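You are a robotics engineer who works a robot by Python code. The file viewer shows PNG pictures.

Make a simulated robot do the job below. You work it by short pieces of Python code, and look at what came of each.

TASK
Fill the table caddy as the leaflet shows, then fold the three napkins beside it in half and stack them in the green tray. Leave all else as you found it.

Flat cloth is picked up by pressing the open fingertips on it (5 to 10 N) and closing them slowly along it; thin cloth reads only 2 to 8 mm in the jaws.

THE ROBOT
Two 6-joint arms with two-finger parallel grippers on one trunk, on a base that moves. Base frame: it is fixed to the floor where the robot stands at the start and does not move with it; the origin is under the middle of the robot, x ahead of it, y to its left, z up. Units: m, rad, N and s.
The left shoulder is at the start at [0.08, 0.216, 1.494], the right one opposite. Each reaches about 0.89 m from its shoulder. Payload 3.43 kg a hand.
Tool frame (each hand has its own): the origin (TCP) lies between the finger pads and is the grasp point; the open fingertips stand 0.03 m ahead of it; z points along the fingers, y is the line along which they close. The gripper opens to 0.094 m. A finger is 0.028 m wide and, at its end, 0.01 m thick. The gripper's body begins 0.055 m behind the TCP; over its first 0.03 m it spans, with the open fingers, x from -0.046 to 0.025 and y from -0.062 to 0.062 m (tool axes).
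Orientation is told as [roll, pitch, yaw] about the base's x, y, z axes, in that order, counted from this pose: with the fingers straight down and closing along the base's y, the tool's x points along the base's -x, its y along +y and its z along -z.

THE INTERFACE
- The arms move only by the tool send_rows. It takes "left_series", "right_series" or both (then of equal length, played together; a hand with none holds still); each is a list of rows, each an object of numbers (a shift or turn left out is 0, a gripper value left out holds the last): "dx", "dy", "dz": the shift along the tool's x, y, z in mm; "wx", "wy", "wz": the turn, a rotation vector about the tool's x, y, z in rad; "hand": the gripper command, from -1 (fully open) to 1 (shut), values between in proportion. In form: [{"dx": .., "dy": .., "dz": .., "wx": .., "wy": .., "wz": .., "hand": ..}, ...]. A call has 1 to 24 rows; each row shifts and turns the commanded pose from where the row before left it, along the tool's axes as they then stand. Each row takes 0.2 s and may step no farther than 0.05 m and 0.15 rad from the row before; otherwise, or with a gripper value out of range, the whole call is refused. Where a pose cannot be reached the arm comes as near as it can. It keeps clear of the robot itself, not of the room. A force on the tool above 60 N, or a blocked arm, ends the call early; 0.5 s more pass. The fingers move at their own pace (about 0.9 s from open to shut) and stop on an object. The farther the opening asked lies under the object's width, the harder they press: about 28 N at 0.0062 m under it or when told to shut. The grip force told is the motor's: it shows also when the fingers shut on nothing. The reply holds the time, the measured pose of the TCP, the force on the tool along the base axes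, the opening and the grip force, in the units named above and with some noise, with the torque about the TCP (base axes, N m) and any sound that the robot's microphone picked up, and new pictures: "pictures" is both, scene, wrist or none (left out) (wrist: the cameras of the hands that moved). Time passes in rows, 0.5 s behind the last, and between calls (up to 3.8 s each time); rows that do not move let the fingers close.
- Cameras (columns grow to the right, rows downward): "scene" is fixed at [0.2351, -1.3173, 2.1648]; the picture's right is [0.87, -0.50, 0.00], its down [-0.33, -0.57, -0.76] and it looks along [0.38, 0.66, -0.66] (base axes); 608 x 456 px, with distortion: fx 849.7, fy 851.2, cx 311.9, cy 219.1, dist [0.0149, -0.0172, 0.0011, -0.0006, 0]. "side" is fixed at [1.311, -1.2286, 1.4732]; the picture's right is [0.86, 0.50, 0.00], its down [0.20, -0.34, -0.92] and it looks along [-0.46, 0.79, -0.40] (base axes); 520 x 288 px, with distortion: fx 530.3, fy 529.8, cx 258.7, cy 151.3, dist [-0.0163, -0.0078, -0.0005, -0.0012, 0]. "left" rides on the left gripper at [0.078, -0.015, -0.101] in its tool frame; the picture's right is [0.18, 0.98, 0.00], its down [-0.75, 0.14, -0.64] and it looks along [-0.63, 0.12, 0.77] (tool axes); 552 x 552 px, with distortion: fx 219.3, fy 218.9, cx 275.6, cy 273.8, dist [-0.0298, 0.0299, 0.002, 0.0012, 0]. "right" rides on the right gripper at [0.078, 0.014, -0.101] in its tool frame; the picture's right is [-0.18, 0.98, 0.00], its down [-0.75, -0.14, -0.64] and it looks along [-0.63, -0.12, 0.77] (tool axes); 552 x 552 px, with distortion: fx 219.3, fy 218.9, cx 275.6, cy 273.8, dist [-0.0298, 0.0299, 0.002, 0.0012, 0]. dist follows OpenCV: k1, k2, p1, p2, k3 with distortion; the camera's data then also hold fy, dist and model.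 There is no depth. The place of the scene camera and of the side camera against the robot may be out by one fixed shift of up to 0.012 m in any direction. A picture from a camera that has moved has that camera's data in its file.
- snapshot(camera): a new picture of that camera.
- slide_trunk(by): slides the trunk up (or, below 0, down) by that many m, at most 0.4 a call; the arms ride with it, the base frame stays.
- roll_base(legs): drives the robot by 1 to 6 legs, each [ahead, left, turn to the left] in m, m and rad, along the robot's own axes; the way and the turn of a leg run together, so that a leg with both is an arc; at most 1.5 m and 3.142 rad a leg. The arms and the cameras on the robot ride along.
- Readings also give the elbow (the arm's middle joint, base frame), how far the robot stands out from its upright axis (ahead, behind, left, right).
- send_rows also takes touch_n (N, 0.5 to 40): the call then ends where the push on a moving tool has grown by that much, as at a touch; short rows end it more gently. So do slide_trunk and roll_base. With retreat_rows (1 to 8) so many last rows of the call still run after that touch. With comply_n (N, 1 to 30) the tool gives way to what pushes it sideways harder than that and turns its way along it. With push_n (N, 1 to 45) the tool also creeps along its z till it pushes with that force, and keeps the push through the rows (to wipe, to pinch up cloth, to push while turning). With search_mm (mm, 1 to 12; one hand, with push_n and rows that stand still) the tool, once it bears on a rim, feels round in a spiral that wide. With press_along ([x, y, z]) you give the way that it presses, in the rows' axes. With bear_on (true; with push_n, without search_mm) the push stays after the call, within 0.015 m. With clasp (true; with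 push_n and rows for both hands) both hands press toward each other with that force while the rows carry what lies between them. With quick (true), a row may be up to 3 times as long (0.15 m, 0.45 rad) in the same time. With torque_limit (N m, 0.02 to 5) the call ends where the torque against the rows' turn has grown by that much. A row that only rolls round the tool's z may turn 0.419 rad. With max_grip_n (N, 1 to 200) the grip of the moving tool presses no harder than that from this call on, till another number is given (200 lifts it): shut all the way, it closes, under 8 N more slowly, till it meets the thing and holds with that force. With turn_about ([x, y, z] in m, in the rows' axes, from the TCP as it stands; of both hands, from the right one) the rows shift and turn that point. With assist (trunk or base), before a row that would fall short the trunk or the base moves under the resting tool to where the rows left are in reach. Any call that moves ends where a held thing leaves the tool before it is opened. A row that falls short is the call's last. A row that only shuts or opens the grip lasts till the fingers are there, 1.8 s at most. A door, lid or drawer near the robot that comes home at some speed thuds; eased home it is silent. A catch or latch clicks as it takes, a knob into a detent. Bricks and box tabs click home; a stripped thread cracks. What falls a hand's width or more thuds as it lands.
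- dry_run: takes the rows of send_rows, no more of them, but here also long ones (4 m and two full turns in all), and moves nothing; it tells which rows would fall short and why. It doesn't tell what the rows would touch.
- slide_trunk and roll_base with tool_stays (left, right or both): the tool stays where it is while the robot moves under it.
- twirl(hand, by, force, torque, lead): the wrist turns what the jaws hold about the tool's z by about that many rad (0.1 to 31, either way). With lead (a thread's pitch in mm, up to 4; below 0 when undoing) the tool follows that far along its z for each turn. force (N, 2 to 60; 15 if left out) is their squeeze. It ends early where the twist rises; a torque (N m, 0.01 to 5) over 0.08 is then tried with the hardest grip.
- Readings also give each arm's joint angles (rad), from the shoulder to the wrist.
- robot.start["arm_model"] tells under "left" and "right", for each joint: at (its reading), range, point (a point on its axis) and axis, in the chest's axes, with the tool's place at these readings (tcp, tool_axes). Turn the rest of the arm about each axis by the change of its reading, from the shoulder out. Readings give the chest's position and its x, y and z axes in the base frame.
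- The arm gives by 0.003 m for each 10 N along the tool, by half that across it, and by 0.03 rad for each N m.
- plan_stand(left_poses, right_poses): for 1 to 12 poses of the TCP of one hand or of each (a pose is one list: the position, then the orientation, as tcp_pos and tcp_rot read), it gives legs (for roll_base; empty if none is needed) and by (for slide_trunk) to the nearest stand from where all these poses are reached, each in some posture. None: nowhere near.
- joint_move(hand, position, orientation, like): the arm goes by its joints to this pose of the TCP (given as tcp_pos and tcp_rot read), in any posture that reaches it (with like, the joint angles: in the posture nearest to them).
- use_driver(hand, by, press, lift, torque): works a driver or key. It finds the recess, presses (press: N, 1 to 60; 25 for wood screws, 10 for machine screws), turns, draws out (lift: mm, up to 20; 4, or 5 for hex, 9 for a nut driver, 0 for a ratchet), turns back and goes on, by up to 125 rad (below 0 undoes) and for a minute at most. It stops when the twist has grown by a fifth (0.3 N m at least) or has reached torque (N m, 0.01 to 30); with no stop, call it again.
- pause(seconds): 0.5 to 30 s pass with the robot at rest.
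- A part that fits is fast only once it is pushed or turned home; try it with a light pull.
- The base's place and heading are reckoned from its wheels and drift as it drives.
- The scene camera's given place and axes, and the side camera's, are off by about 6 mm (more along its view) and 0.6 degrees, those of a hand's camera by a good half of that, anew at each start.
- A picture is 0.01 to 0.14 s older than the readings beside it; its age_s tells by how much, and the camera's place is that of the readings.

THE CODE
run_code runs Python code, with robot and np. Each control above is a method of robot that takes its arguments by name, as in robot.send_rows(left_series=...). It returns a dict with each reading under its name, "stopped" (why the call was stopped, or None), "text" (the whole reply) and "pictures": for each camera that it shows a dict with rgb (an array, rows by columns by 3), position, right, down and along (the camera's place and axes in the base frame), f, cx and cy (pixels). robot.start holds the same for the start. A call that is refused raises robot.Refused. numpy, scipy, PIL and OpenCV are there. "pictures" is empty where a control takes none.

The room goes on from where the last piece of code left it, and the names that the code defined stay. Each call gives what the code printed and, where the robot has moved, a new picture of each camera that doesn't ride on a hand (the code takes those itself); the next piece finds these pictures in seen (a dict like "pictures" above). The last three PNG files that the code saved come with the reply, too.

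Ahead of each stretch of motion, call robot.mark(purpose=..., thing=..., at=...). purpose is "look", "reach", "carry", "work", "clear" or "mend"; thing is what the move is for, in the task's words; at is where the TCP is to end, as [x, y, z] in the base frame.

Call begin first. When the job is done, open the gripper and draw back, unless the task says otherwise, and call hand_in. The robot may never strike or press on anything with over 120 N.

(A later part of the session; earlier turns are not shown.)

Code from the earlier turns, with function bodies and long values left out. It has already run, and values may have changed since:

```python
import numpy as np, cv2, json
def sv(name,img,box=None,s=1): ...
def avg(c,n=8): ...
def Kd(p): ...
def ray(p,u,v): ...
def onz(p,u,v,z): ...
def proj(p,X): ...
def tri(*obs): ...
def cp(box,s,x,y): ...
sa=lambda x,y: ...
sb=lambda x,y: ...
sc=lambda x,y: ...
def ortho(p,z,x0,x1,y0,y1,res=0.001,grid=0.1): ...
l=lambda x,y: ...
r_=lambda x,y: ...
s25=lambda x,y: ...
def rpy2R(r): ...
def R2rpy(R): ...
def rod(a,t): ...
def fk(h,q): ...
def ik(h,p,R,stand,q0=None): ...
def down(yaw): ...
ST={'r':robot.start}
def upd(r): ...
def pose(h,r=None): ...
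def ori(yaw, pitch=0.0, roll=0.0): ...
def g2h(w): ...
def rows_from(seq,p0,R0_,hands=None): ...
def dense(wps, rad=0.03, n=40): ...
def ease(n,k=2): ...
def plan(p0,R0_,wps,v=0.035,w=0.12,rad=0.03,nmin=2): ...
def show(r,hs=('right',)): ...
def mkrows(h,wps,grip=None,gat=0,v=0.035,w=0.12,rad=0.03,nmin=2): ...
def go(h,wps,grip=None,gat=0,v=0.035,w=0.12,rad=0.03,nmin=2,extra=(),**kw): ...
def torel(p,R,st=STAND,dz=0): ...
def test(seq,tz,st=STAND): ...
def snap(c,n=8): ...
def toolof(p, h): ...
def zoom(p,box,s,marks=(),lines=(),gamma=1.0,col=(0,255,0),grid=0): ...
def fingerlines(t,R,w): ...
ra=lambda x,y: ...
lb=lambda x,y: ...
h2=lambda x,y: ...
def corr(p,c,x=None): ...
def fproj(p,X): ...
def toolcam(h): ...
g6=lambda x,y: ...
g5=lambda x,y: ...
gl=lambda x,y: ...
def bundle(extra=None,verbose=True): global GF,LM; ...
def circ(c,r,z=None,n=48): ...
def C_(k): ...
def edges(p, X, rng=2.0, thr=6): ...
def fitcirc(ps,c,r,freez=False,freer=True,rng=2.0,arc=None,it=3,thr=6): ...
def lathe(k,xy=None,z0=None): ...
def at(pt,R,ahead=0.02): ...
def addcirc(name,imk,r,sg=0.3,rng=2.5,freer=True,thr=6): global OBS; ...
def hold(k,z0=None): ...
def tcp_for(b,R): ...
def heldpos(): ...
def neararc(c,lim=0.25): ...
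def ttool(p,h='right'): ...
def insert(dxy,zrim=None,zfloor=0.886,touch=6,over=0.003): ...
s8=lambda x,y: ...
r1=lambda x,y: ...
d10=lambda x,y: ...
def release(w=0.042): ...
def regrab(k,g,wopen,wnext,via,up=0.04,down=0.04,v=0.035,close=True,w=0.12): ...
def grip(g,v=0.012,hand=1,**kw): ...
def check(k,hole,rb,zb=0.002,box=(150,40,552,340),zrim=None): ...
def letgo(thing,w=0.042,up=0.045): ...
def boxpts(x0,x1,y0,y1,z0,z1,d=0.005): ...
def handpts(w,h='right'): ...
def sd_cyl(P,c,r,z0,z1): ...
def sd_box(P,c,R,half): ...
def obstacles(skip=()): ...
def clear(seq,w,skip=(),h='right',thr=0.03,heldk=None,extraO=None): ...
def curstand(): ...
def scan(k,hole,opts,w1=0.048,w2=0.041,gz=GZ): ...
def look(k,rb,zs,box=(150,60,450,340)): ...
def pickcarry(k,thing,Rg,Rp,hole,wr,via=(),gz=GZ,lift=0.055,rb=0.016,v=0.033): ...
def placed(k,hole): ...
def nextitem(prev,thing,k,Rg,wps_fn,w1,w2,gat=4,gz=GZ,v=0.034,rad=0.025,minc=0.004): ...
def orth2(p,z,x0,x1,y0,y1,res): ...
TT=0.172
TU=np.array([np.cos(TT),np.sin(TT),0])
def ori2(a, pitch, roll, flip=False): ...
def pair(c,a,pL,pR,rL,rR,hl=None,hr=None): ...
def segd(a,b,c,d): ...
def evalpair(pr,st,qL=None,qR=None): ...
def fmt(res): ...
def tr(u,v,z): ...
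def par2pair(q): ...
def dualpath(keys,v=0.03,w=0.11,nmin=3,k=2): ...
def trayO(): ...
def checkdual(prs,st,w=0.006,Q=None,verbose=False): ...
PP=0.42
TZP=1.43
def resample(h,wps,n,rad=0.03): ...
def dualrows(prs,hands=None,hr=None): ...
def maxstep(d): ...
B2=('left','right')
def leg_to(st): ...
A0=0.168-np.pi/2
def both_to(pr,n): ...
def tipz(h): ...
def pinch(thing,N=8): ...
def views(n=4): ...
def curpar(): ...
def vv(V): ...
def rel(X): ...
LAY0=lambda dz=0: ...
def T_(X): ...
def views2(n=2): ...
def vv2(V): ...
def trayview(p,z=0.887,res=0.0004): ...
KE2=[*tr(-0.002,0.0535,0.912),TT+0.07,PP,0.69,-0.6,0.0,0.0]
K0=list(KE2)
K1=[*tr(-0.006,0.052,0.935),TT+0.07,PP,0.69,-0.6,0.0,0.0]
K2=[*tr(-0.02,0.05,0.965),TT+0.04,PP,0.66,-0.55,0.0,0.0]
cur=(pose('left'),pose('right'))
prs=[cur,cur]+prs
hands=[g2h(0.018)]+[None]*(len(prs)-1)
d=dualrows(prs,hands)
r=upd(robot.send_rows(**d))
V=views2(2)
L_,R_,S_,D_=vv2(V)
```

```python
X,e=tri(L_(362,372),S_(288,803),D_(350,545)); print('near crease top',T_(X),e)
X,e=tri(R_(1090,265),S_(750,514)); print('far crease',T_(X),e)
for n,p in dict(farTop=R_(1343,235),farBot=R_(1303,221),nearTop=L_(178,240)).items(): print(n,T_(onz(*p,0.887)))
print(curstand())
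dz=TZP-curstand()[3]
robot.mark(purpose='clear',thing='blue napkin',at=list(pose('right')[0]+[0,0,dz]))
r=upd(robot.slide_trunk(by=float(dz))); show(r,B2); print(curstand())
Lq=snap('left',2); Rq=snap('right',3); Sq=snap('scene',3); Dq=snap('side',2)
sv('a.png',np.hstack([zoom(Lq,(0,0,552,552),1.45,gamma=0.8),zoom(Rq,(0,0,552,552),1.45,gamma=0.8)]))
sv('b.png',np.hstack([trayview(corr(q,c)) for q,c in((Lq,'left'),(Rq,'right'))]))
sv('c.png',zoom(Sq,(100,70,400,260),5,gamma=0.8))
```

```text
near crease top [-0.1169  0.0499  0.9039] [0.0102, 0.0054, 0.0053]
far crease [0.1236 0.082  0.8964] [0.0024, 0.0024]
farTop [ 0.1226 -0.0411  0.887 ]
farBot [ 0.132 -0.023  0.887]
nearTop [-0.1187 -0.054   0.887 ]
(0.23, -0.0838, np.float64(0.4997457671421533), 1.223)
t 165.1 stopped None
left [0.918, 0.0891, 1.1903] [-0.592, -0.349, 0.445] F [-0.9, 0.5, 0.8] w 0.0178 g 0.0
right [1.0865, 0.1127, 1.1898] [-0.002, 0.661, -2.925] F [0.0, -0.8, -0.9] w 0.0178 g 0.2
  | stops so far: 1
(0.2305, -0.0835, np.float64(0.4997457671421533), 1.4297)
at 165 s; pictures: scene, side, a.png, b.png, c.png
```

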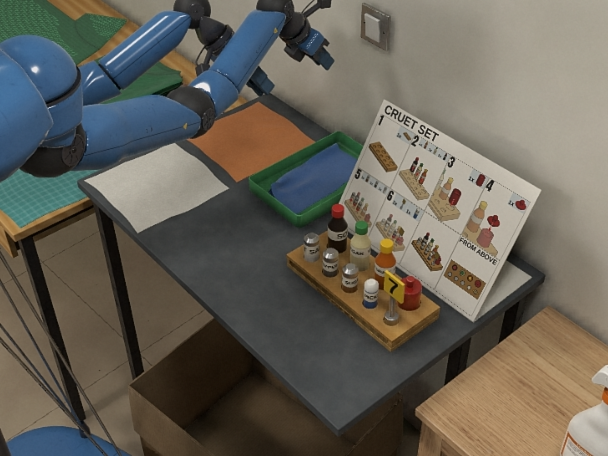

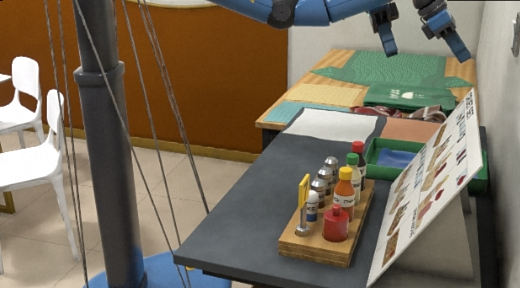

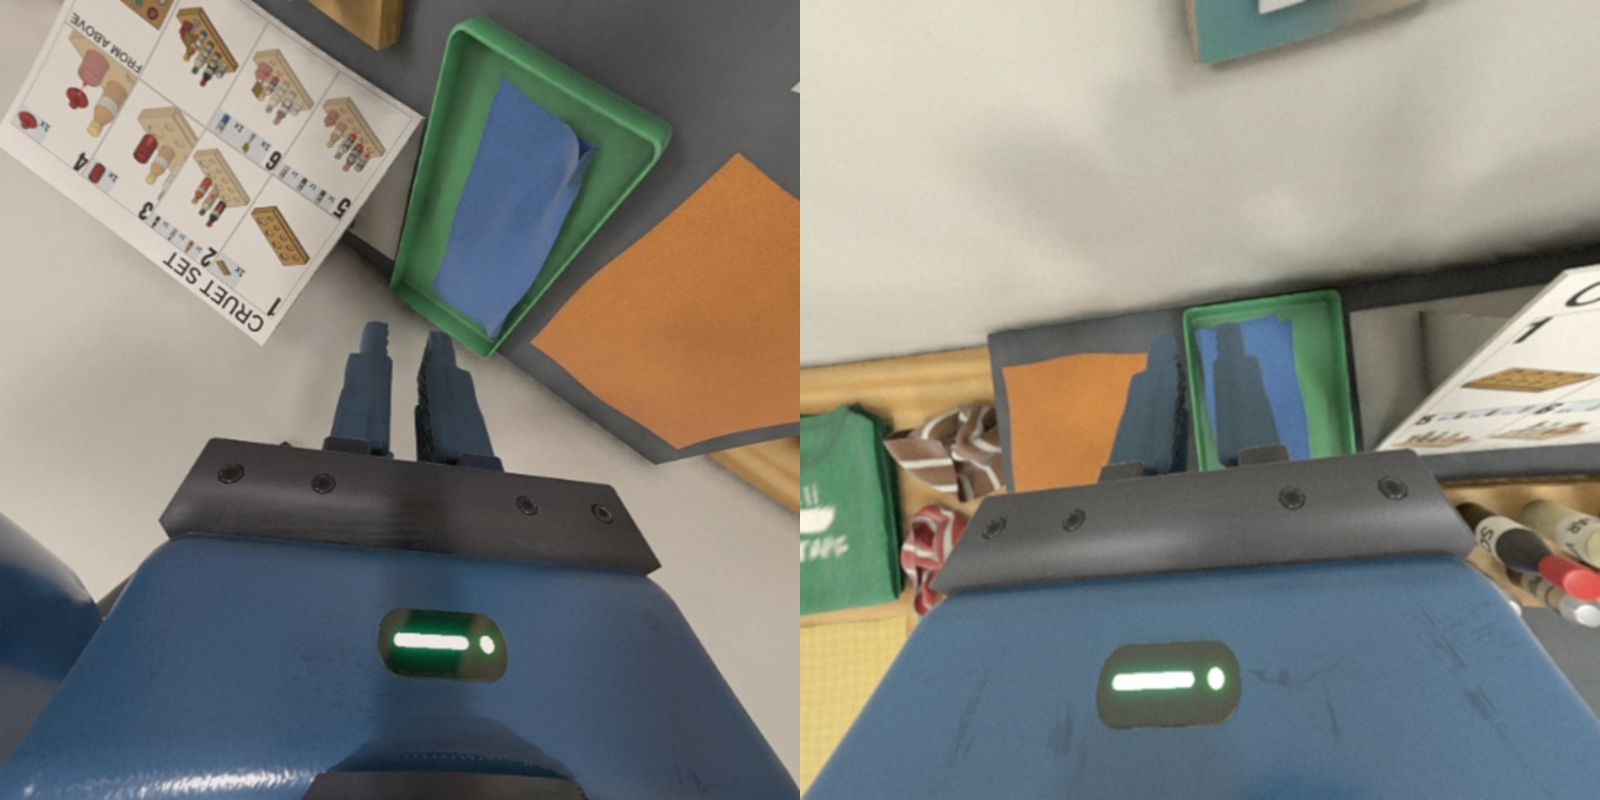

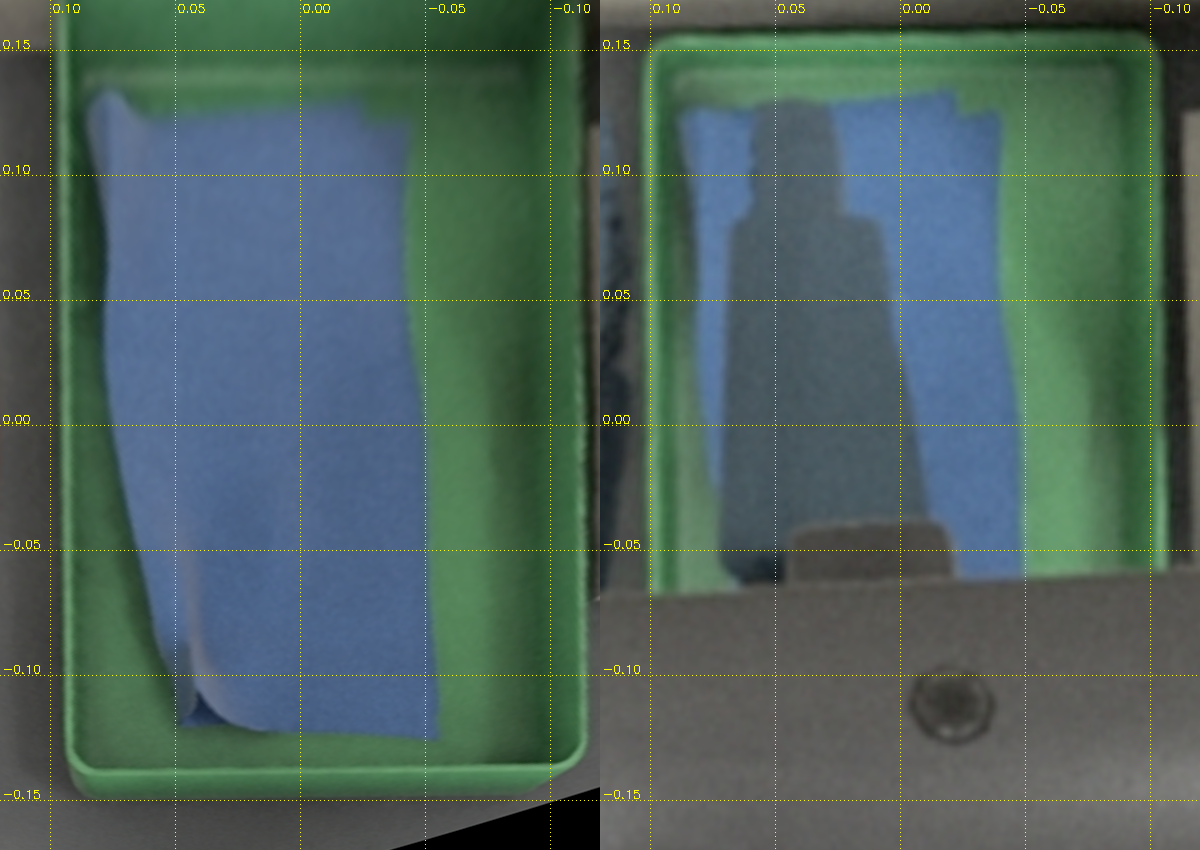

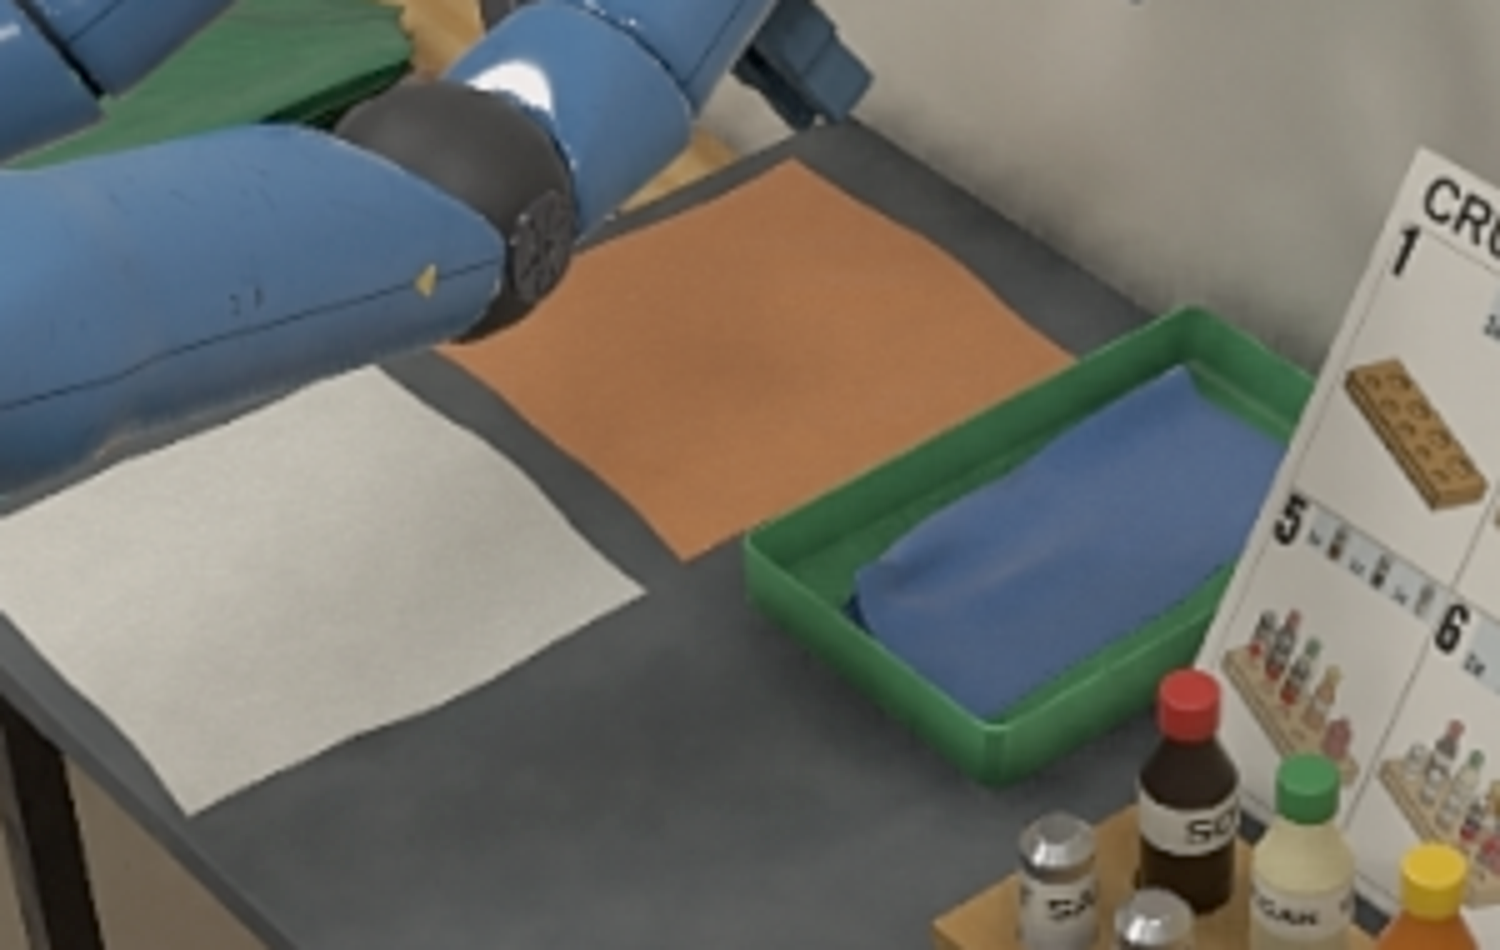

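```python
S0=corr(Sq,'scene'); D0=corr(Dq,'side')
sv('a.png',orth2(S0,0.882,0.52,1.17,0.05,0.50,0.0006))
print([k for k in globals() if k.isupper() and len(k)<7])
try: print(A0)
except: pass
```

```text
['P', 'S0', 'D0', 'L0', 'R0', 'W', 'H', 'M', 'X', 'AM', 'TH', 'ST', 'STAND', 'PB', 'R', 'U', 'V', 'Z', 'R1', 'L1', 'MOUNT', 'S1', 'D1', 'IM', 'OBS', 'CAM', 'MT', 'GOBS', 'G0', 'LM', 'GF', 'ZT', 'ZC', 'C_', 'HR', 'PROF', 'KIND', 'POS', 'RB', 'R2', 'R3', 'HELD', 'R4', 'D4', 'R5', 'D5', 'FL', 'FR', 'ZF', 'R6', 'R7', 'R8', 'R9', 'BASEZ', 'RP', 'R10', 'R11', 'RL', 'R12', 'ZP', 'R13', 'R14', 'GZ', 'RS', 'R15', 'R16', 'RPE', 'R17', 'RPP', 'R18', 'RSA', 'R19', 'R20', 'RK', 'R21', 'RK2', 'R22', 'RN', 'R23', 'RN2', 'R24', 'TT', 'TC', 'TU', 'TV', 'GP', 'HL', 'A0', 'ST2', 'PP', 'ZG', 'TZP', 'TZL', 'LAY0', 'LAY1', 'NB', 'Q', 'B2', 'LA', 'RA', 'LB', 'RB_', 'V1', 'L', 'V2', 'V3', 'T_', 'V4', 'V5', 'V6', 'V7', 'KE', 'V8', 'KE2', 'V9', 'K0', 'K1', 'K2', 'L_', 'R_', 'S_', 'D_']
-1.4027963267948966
at 165 s; pictures: a.png
```

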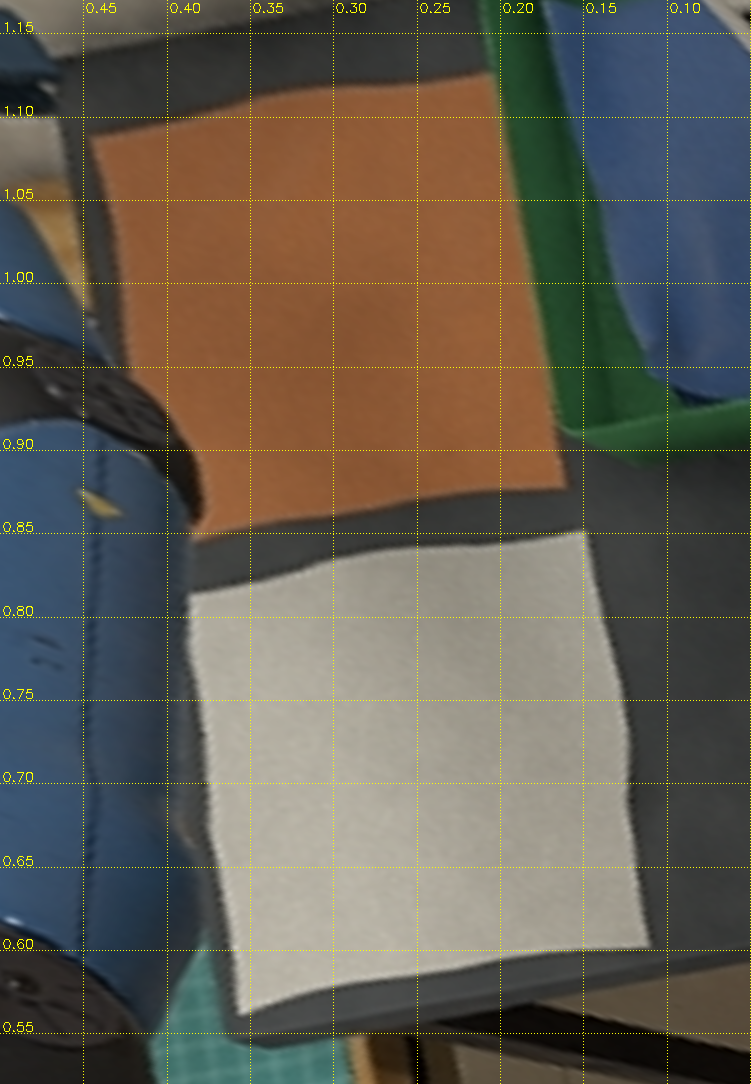

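```python
NW=np.array([(0.5616,0.3566),(0.6024,0.110),(0.8514,0.149),(0.812,0.395)])
ml,mr=(NW[0]+NW[3])/2,(NW[1]+NW[2])/2; cw=(ml+mr)/2+0.0015*TU[:2]; AW=np.arctan2(*(mr-ml)[::-1]); print(cw,AW)
HL,HRt=0.088,0.086
c,a,L=curpar(); print(c,a,L)
st=curstand()
Kc=[*c,a,PP,0.66,-0.55,0,0]
print([np.round(par2pair(Kc)[i][0]-pose(h)[0],4) for i,h in enumerate(B2)])
print('pinch',fmt(evalpair(par2pair([*cw,0.896,AW,PP,PP,0,0,0]),st)))
keys=[Kc,[0.90,0.11,1.14,-0.35,PP,.55,-.3,.2,0],[0.77,0.20,1.06,-1.05,PP,.46,-0.05,.15,0],[*cw,0.96,AW,PP,PP,0,0,0],[*cw,0.93,AW,PP,PP,0,0,0]]
prs,Q=dualpath(keys,v=0.04,w=0.125); print(len(prs)); checkdual(prs,st,0.05,verbose=True)
```

```text
[0.70832787 0.25290673] -1.4094028198180424
[1.0169265  0.09801414 1.17043103] 0.21012862219763967 0.17491738568800425
[array([ 0.0004,  0.0001, -0.0004]), array([-0.0005,  0.0001,  0.0004])]
pinch L 0.000 q4 0.87 q6 -1.67 q7 -1.94 | R 0.000 q4 0.69 q6 -1.75 q7 -0.72 | gap 0.159
18
    0 L 0.000 q4 1.09 q6 -1.50 q7 0.33 | R 0.000 q4 0.91 q6 -1.31 q7 -2.80 | gap 0.105
    1 L 0.000 q4 1.15 q6 -1.56 q7 0.26 | R 0.000 q4 1.00 q6 -1.38 q7 -2.72 | gap 0.111
    2 L 0.000 q4 1.22 q6 -1.66 q7 0.16 | R 0.000 q4 1.13 q6 -1.46 q7 -2.61 | gap 0.120
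    3 L 0.000 q4 1.29 q6 -1.74 q7 0.04 | R 0.000 q4 1.25 q6 -1.53 q7 -2.49 | gap 0.130
    4 L 0.000 q4 1.35 q6 -1.81 q7 -0.08 | R 0.000 q4 1.35 q6 -1.60 q7 -2.37 | gap 0.138
    5 L 0.000 q4 1.40 q6 -1.87 q7 -0.21 | R 0.000 q4 1.43 q6 -1.67 q7 -2.26 | gap 0.144
    6 L 0.000 q4 1.44 q6 -1.92 q7 -0.34 | R 0.000 q4 1.48 q6 -1.73 q7 -2.15 | gap 0.147
    7 L 0.000 q4 1.47 q6 -1.96 q7 -0.49 | R 0.000 q4 1.51 q6 -1.79 q7 -2.03 | gap 0.149
    8 L 0.000 q4 1.49 q6 -1.99 q7 -0.65 | R 0.000 q4 1.51 q6 -1.85 q7 -1.90 | gap 0.150
    9 L 0.000 q4 1.50 q6 -2.01 q7 -0.81 | R 0.000 q4 1.49 q6 -1.90 q7 -1.76 | gap 0.151
    10 L 0.002 q4 1.49 q6 -2.01 q7 -0.99 | R 0.000 q4 1.46 q6 -1.95 q7 -1.61 | gap 0.152
    11 L 0.001 q4 1.46 q6 -2.01 q7 -1.17 | R 0.000 q4 1.41 q6 -2.00 q7 -1.44 | gap 0.153
    12 L 0.000 q4 1.40 q6 -2.01 q7 -1.35 | R 0.007 q4 1.35 q6 -2.01 q7 -1.27 | gap 0.153
    13 L 0.000 q4 1.33 q6 -1.99 q7 -1.53 | R 0.014 q4 1.24 q6 -2.01 q7 -1.09 | gap 0.152
    14 L 0.000 q4 1.24 q6 -1.96 q7 -1.71 | R 0.014 q4 1.10 q6 -2.01 q7 -0.92 | gap 0.151
    15 L 0.000 q4 1.12 q6 -1.89 q7 -1.84 | R 0.000 q4 1.00 q6 -2.00 q7 -0.80 | gap 0.159
    16 L 0.000 q4 1.05 q6 -1.82 q7 -1.88 | R 0.000 q4 0.91 q6 -1.92 q7 -0.77 | gap 0.159
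    17 L 0.000 q4 1.00 q6 -1.78 q7 -1.89 | R 0.000 q4 0.86 q6 -1.88 q7 -0.76 | gap 0.159
  errL,errR,gap,q4L,q4R,q6,q7R [2.000e-03 1.400e-02 1.050e-01 1.004e+00 8.630e-01 2.007e+00 2.798e+00]
  L {} R {}
at 165 s; pictures: none, as the robot has not moved
```

```python
keys=[Kc,[0.90,0.12,1.11,-0.35,PP,.55,-.25,.22,0],[0.77,0.205,1.015,-1.05,PP,.46,0.02,.22,0],[*(cw+[0.002,-0.002]),0.945,AW+0.03,PP,PP,0,0.05,0],[*cw,0.922,AW,PP,PP,0,0,0]]
prs,Q=dualpath(keys,v=0.04,w=0.125); print(len(prs)); checkdual(prs,st,0.05)
hands=[None]*len(prs); hands[4]=g2h(0.05)
d=dualrows(prs,hands); print(maxstep(d)); print(robot.dry_run(**d)['text'][:800])
```

```text
17
  errL,errR,gap,q4L,q4R,q6,q7R [0.    0.    0.105 0.975 0.828 1.939 2.797]
  L {} R {}
[np.float64(38.944), np.float64(0.123)]
every row is in reach
at 165 s; pictures: scene, side
```

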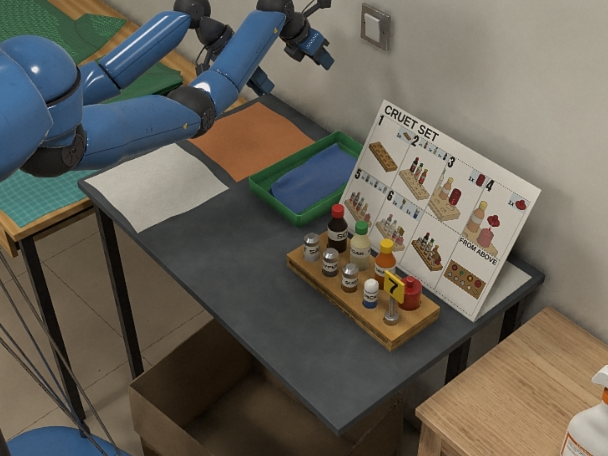

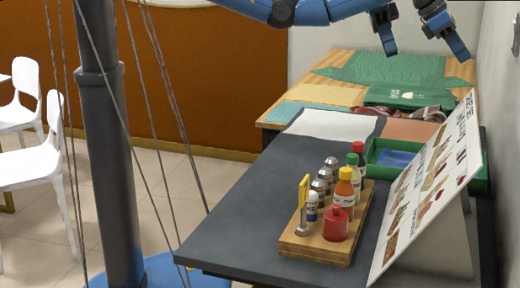

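```python
robot.mark(purpose='reach',thing='white napkin',at=list(prs[-1][1][0]))
r=upd(robot.send_rows(**d)); show(r,B2); print(tipz('left'),tipz('right'),curpar())
Lq=snap('left',2); Rq=snap('right',3)
def markline(im,x1,y1,res,pts,col=(255,0,0)):
    for p in pts: cv2.drawMarker(im,(int(round((y1-p[1])/res)),int(round((x1-p[0])/res))),col,cv2.MARKER_CROSS,12,1)
    return im
ims=[markline(orth2(corr(q,c),0.882,0.53,0.88,0.08,0.42,0.0005),0.88,0.42,0.0005,list(NW)+[ml,mr]) for q,c in((Lq,'left'),(Rq,'right'))]
sv('a.png',np.hstack(ims)); sv('b.png',np.hstack([zoom(Lq,(0,0,552,552),1.45,gamma=0.9),zoom(Rq,(0,0,552,552),1.45,gamma=0.9)]))
```

```text
t 169.0 stopped None
left [0.6917, 0.35, 0.9461] [0.002, -0.421, -1.407] F [1.8, 0.3, 1.3] w 0.0498 g 0.1
right [0.72, 0.1797, 0.9476] [0.002, 0.421, 1.724] F [-1.2, -0.5, -1.0] w 0.0498 g 0.0
  | left joints allow a turn about the tool's z of: [1.047, -4.887]
  | right joints allow a turn about the tool's z of: [3.665, -2.269]
  | stops so far: 1
[np.float64(0.9129), np.float64(0.9131)] [np.float64(0.9144), np.float64(0.9146)] (array([0.70762399, 0.25378273, 0.92404165]), np.float64(-1.4073299125297383), np.float64(0.1726342364622494))
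at 169 s; pictures: scene, side, a.png, b.png
```

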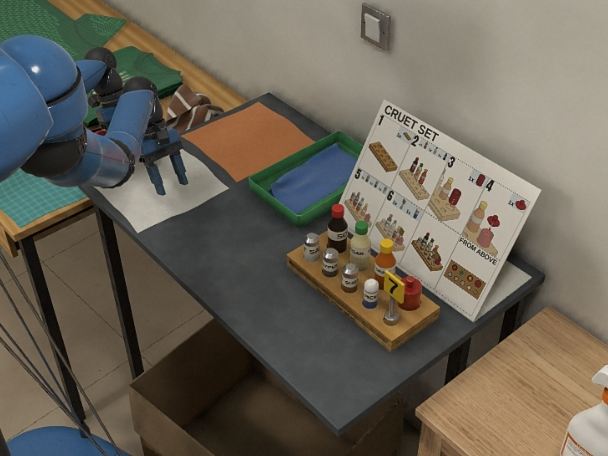

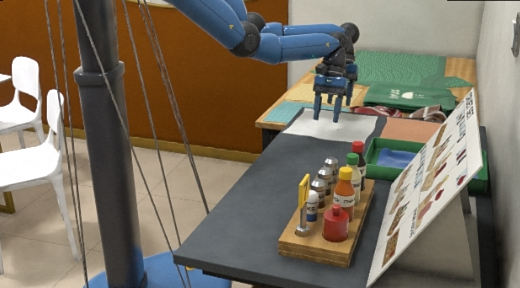

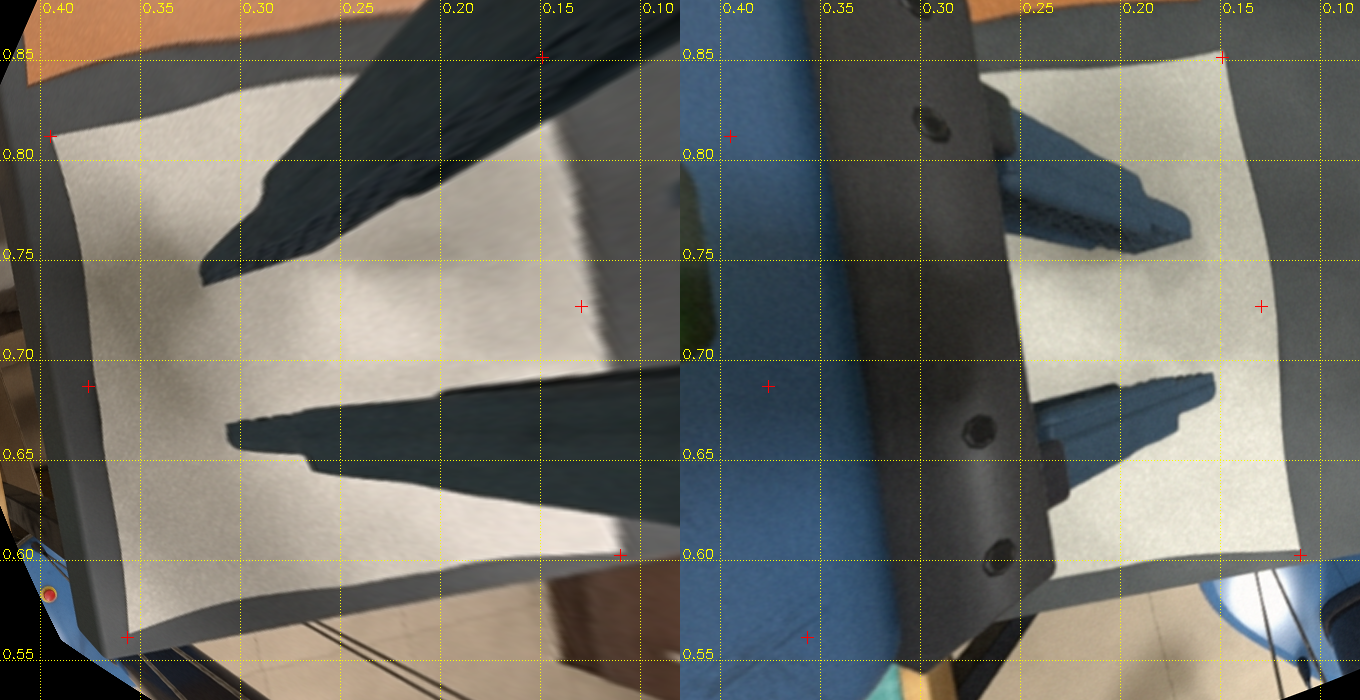

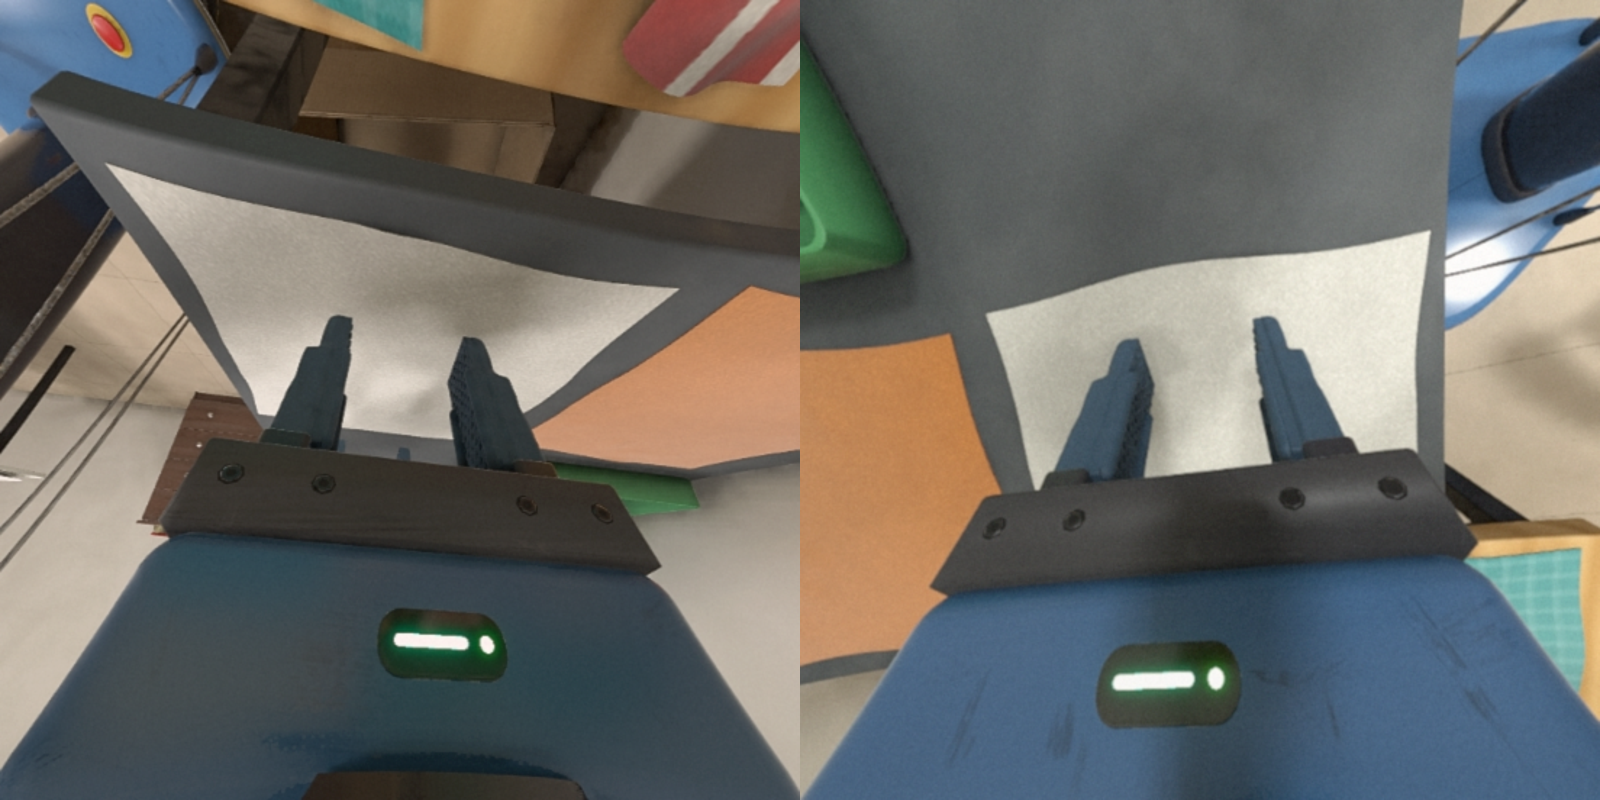

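```python
AW2=AW+0.012; e=np.array([np.cos(AW2),np.sin(AW2)]); cw2=cw+0.001*TU[:2]+0.004*e
pin=par2pair([*cw2,0.894,AW2,PP,PP,0,0,0])
d=dualrows(both_to(pin,4)); print(maxstep(d),robot.dry_run(**d)['text'][:200])
robot.mark(purpose='reach',thing='white napkin',at=list(pin[1][0]))
r=upd(robot.send_rows(**d,touch_n=8)); show(r,B2); print(tipz('left'),tipz('right'),curpar())
```

```text
[np.float64(10.455), np.float64(0.007)] every row is in reach
t 170.9 stopped None
left [0.6931, 0.3458, 0.9167] [0.002, -0.419, -1.398] F [-0.1, 1.5, 3.2] w 0.0498 g 0.1
right [0.7233, 0.1747, 0.9161] [0.002, 0.421, 1.751] F [1.0, 0.0, -1.0] w 0.0498 g 0.1
  | left joints allow a turn about the tool's z of: [1.047, -4.887]
  | right joints allow a turn about the tool's z of: [3.665, -2.269]
  | stops so far: 1
[np.float64(0.8835), np.float64(0.8837)] [np.float64(0.8829), np.float64(0.8831)] (array([0.71016349, 0.24923067, 0.8935695 ]), np.float64(-1.3962312263083994), np.float64(0.173790483714269))
at 171 s; pictures: scene, side
```

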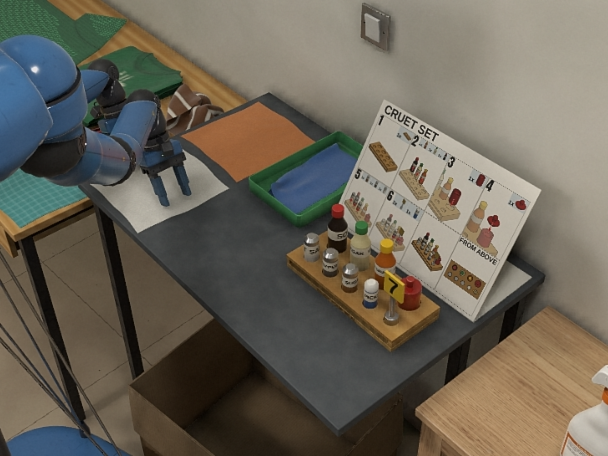

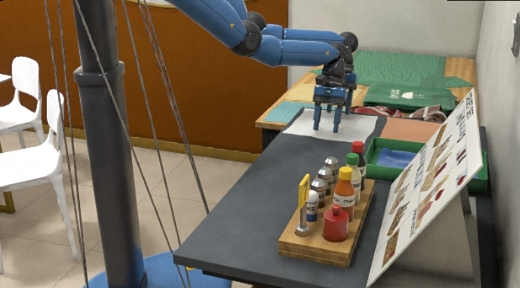

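```python
def pinch(thing,N=8,tail=4):
    rows=[{} for i in range(5)]+[{'hand':g2h(w)} for w in(0.044,0.038,0.032,0.026,0.020,0.014)]+[{'hand':1}]+[{} for i in range(tail)]
    robot.mark(purpose='work',thing=thing,at=ST['r']['right_tcp_pos'])
    r=upd(robot.send_rows(left_series=rows,right_series=rows,push_n=N)); show(r,B2); print(tipz('left'),tipz('right'))
    return r
r=pinch('white napkin'); print(curpar())
Lq=snap('left',2); Rq=snap('right',3); Sq=snap('scene',2); Dq=snap('side',2)
sv('a.png',np.hstack([zoom(Lq,(50,50,500,400),1.75,gamma=1),zoom(Rq,(50,50,500,400),1.75,gamma=1)]))
sv('b.png',np.hstack([zoom(Sq,(70,120,250,250),4.5),zoom(Dq,(270,60,400,160),5.85)[:585]]))
```

```text
t 174.7 stopped stopped in row 10 (right hand): the held thing left the tool; the commanded pose is now the measured one
left [0.6941, 0.3431, 0.9143] [-0.002, -0.417, -1.4] F [-0.9, 0.5, 3.3] w 0.0188 g 0.2
right [0.7232, 0.1733, 0.9141] [0.003, 0.412, 1.751] F [-0.7, -0.4, 0.8] w 0.0172 g 0.0
  | left_mean force: [0.78, 1.94, 6.1]
  | right_mean force: [0.27, 1.53, 7.01]
  | left joints allow a turn about the tool's z of: [1.047, -4.887]
  | right joints allow a turn about the tool's z of: [3.665, -2.269]
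  | stops so far: 1
  | stopped in row 10 (right hand): the held thing left the tool; the commanded pose is now the measured one
[np.float64(0.8812), np.float64(0.8812)] [np.float64(0.881), np.float64(0.881)]
(array([0.71051363, 0.24730036, 0.89131576]), np.float64(-1.4006659717897885), np.float64(0.17216126934815415))
at 175 s; pictures: scene, side, a.png, b.png
```

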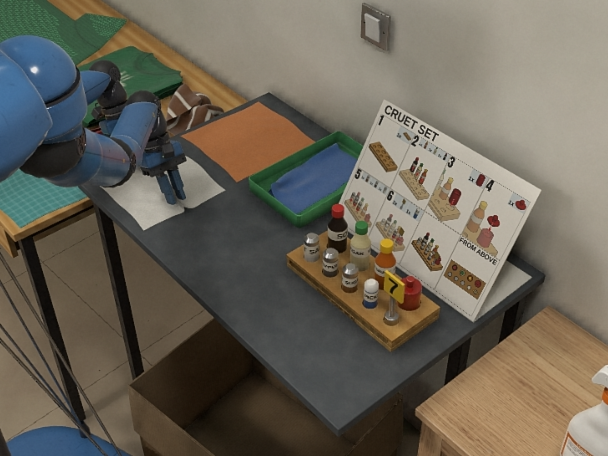

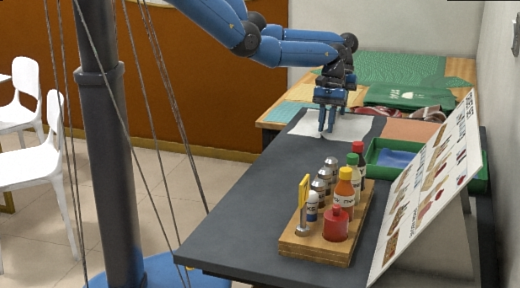

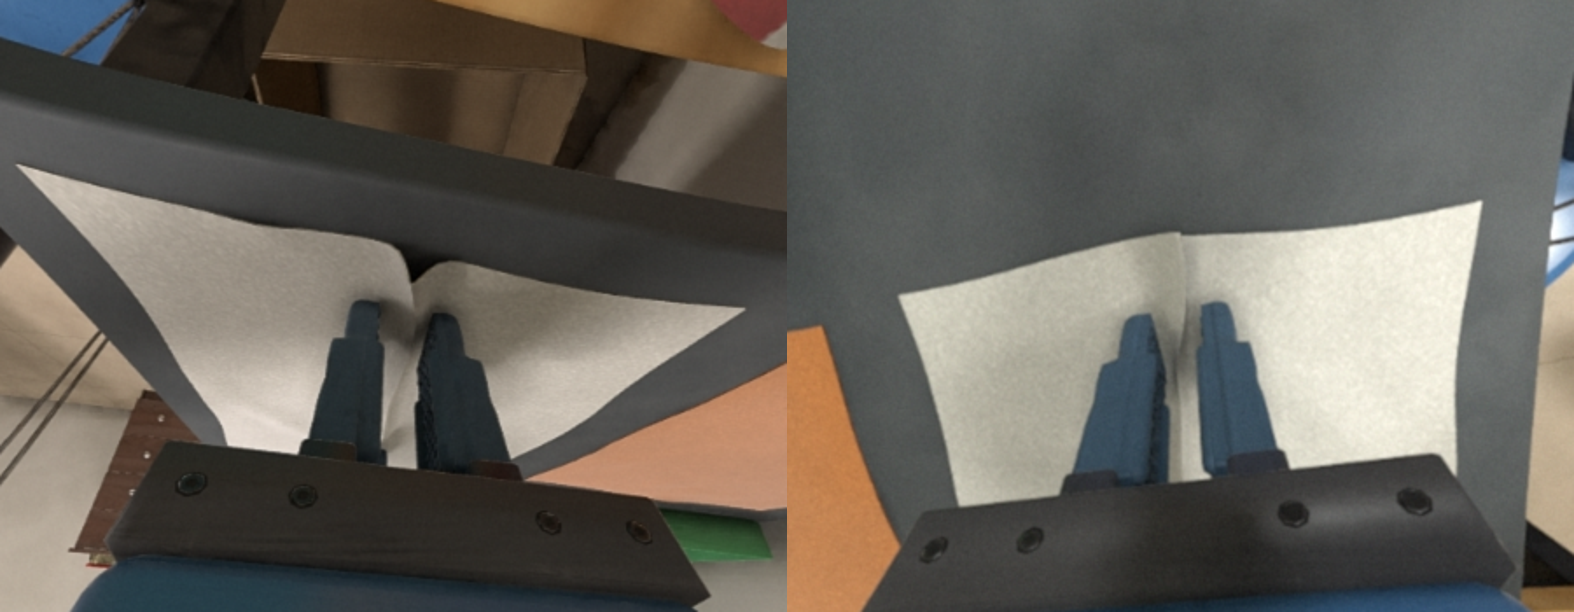

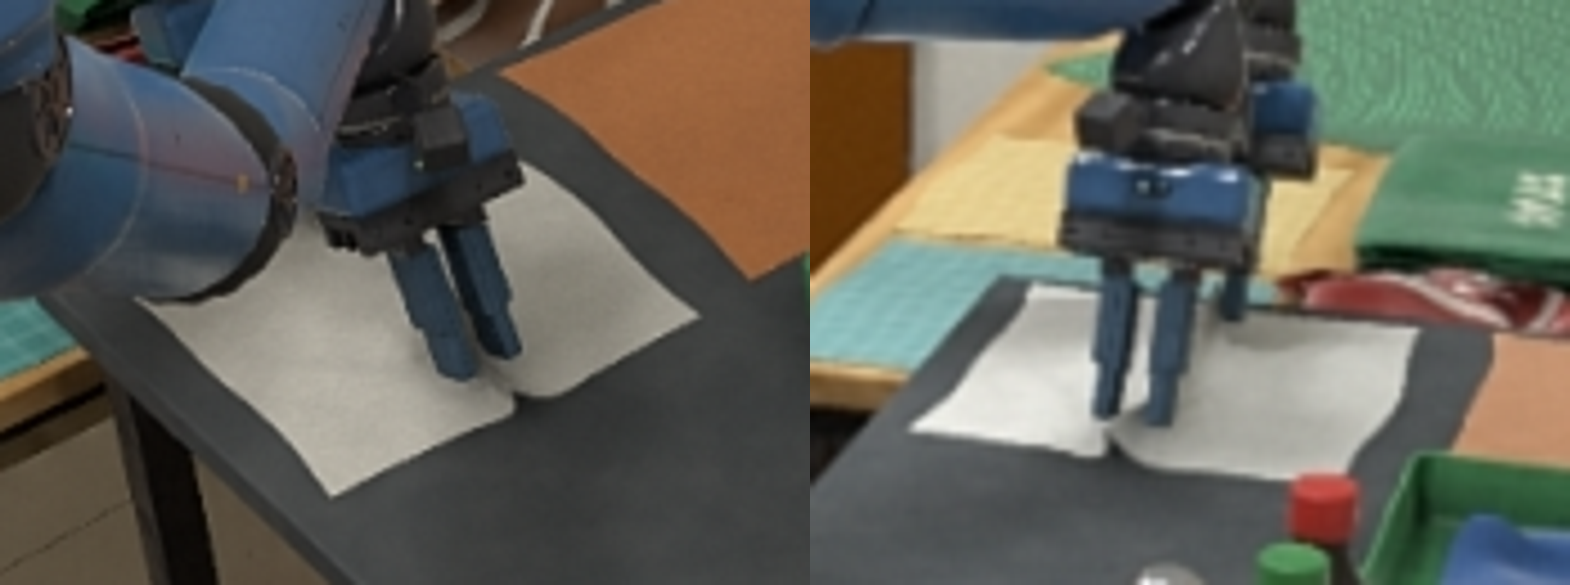

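```python
rows=[{},{},{'hand':g2h(0.012)},{'hand':1},{},{},{},{}]
robot.mark(purpose='work',thing='white napkin',at=ST['r']['right_tcp_pos'])
r=upd(robot.send_rows(left_series=rows,right_series=rows,push_n=8)); show(r,B2); print(tipz('left'),tipz('right'),curpar())
Lq=snap('left',2); Rq=snap('right',3); Sq=snap('scene',2); Dq=snap('side',2)
sv('a.png',np.hstack([zoom(Lq,(50,50,500,400),1.75,gamma=1),zoom(Rq,(50,50,500,400),1.75,gamma=1)]))
sv('b.png',np.hstack([zoom(Sq,(70,120,250,250),4.5),zoom(Dq,(270,60,400,160),5.85)[:585]]))
```

```text
t 181.8 stopped None
left [0.6952, 0.3427, 0.9142] [0.005, -0.415, -1.401] F [1.5, 1.2, 10.6] w 0.0026 g 5.5
right [0.7234, 0.1728, 0.914] [-0.005, 0.41, 1.747] F [1.0, 0.0, 8.3] w 0.0036 g 7.7
  | left_mean force: [1.6, 1.27, 7.97]
  | right_mean force: [0.25, -0.3, 8.58]
  | left joints allow a turn about the tool's z of: [1.047, -4.887]
  | right joints allow a turn about the tool's z of: [3.665, -2.269]
  | stops so far: 1
[np.float64(0.8811), np.float64(0.8811)] [np.float64(0.8809), np.float64(0.8809)] (array([0.7113105 , 0.24692306, 0.89119588]), np.float64(-1.4059484477122488), np.float64(0.17210857230635315))
at 182 s; pictures: scene, side, a.png, b.png
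```

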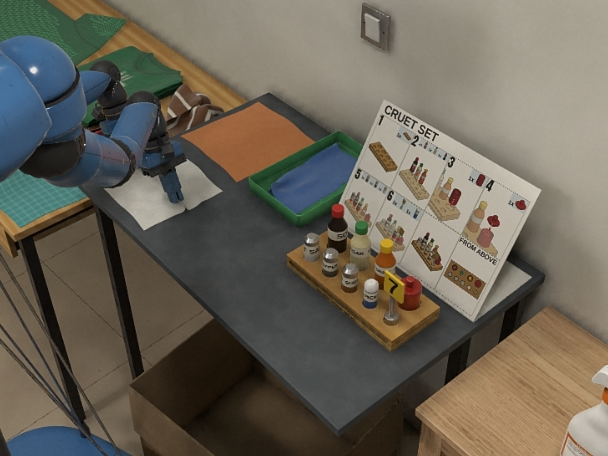

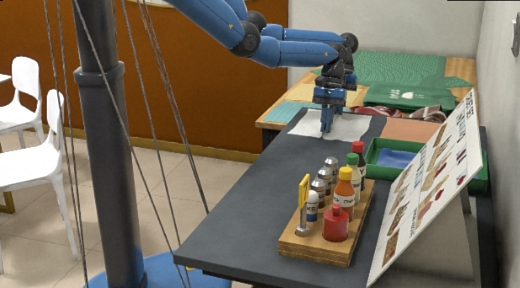

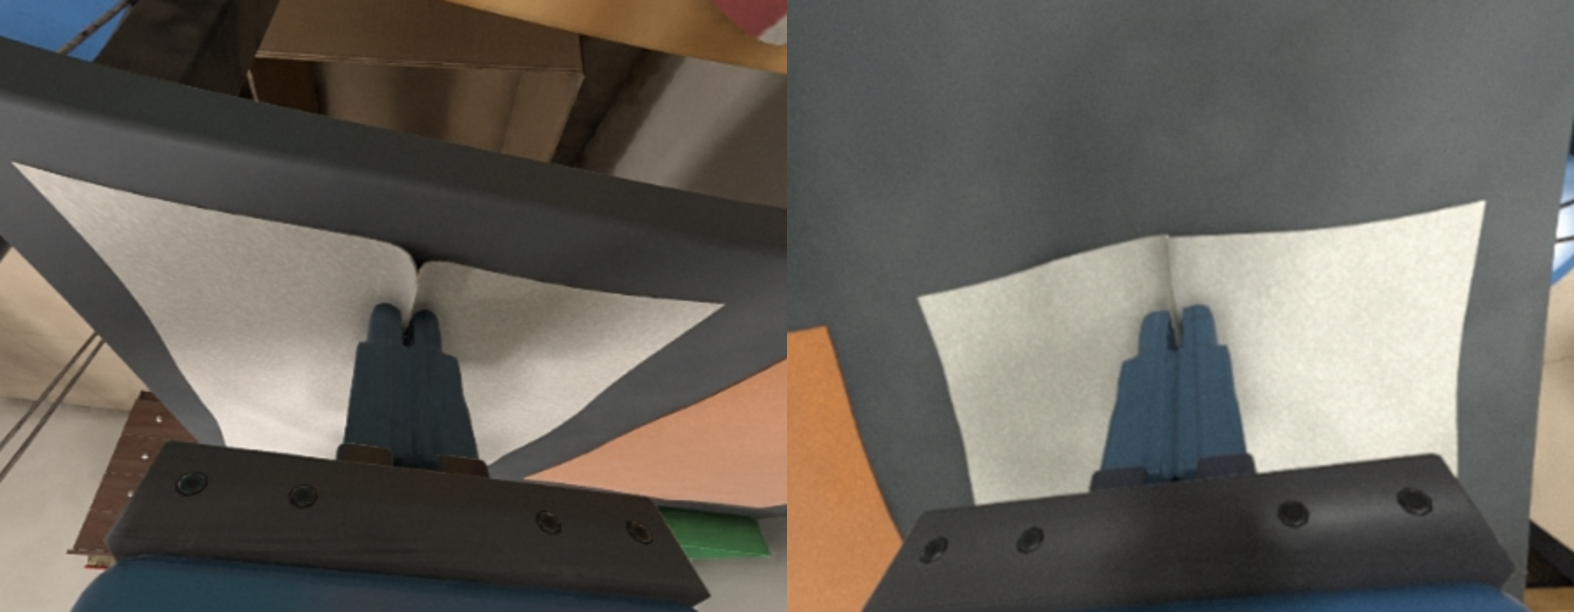

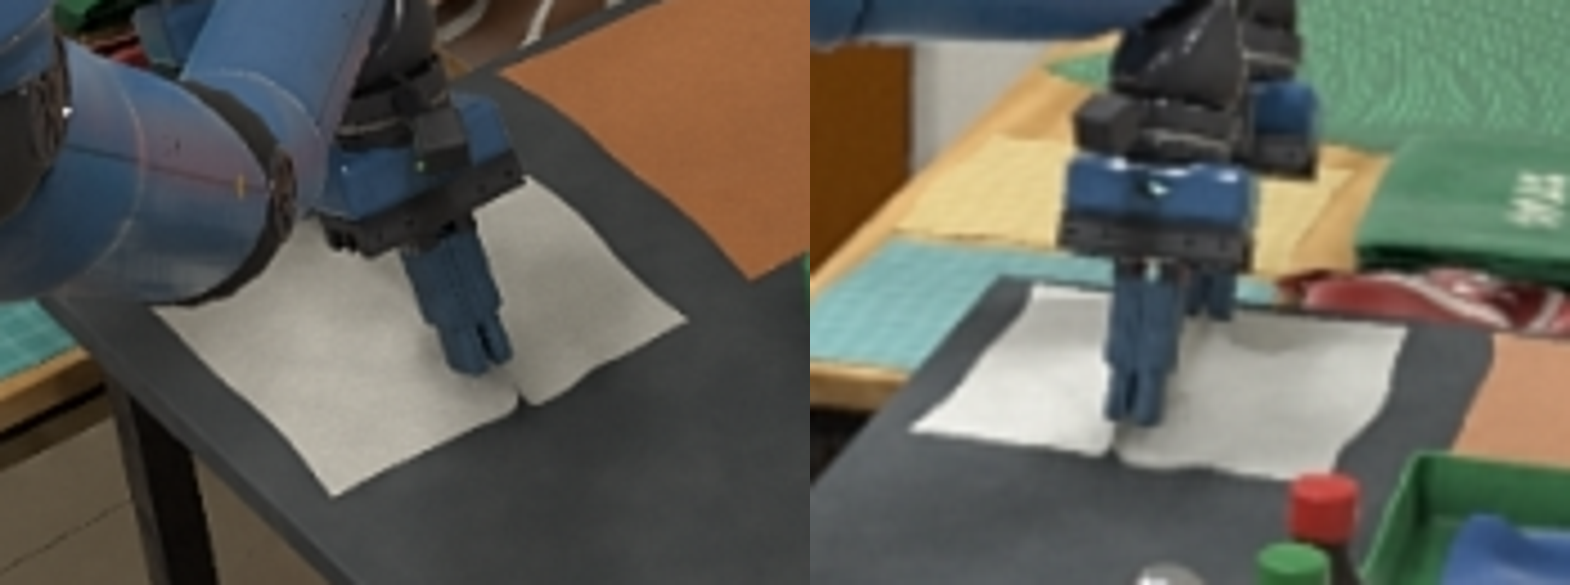

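```python
Lc,Rc_=corr(Lq,'left'),corr(Rq,'right')
cL=[onz(Lc,*cp((50,50),1.75,x,y),0.882) for x,y in((12,162),(724,305))]
cR=[onz(Rc_,*cp((50,50),1.75,x-787,y),0.882) for x,y in((1485,201),(918,297))]
c,a,L=curpar(); n_=np.array([-np.sin(a),np.cos(a),0]); e_=np.array([np.cos(a),np.sin(a),0])
print('left near/far',[np.round([(p-c)@e_,(p-c)@n_],4) for p in cL]); print('right near/far',[np.round([(p-c)@e_,(p-c)@n_],4) for p in cR])
r=robot.snapshot(camera='left'); print(r['left_gripper_width'],r['left_grip_force'],r['right_gripper_width'],r['right_grip_force'],r['time_s']) if 'left_gripper_width' in r else print(r.keys())
```

```text
left near/far [array([-0.1293, -0.1146]), array([-0.1278,  0.105 ])]
right near/far [array([ 0.1187, -0.111 ]), array([0.1188, 0.1069])]
dict_keys(['stopped', 'text', 'taken', 'pictures'])
at 182 s; pictures: none, as the robot has not moved
```

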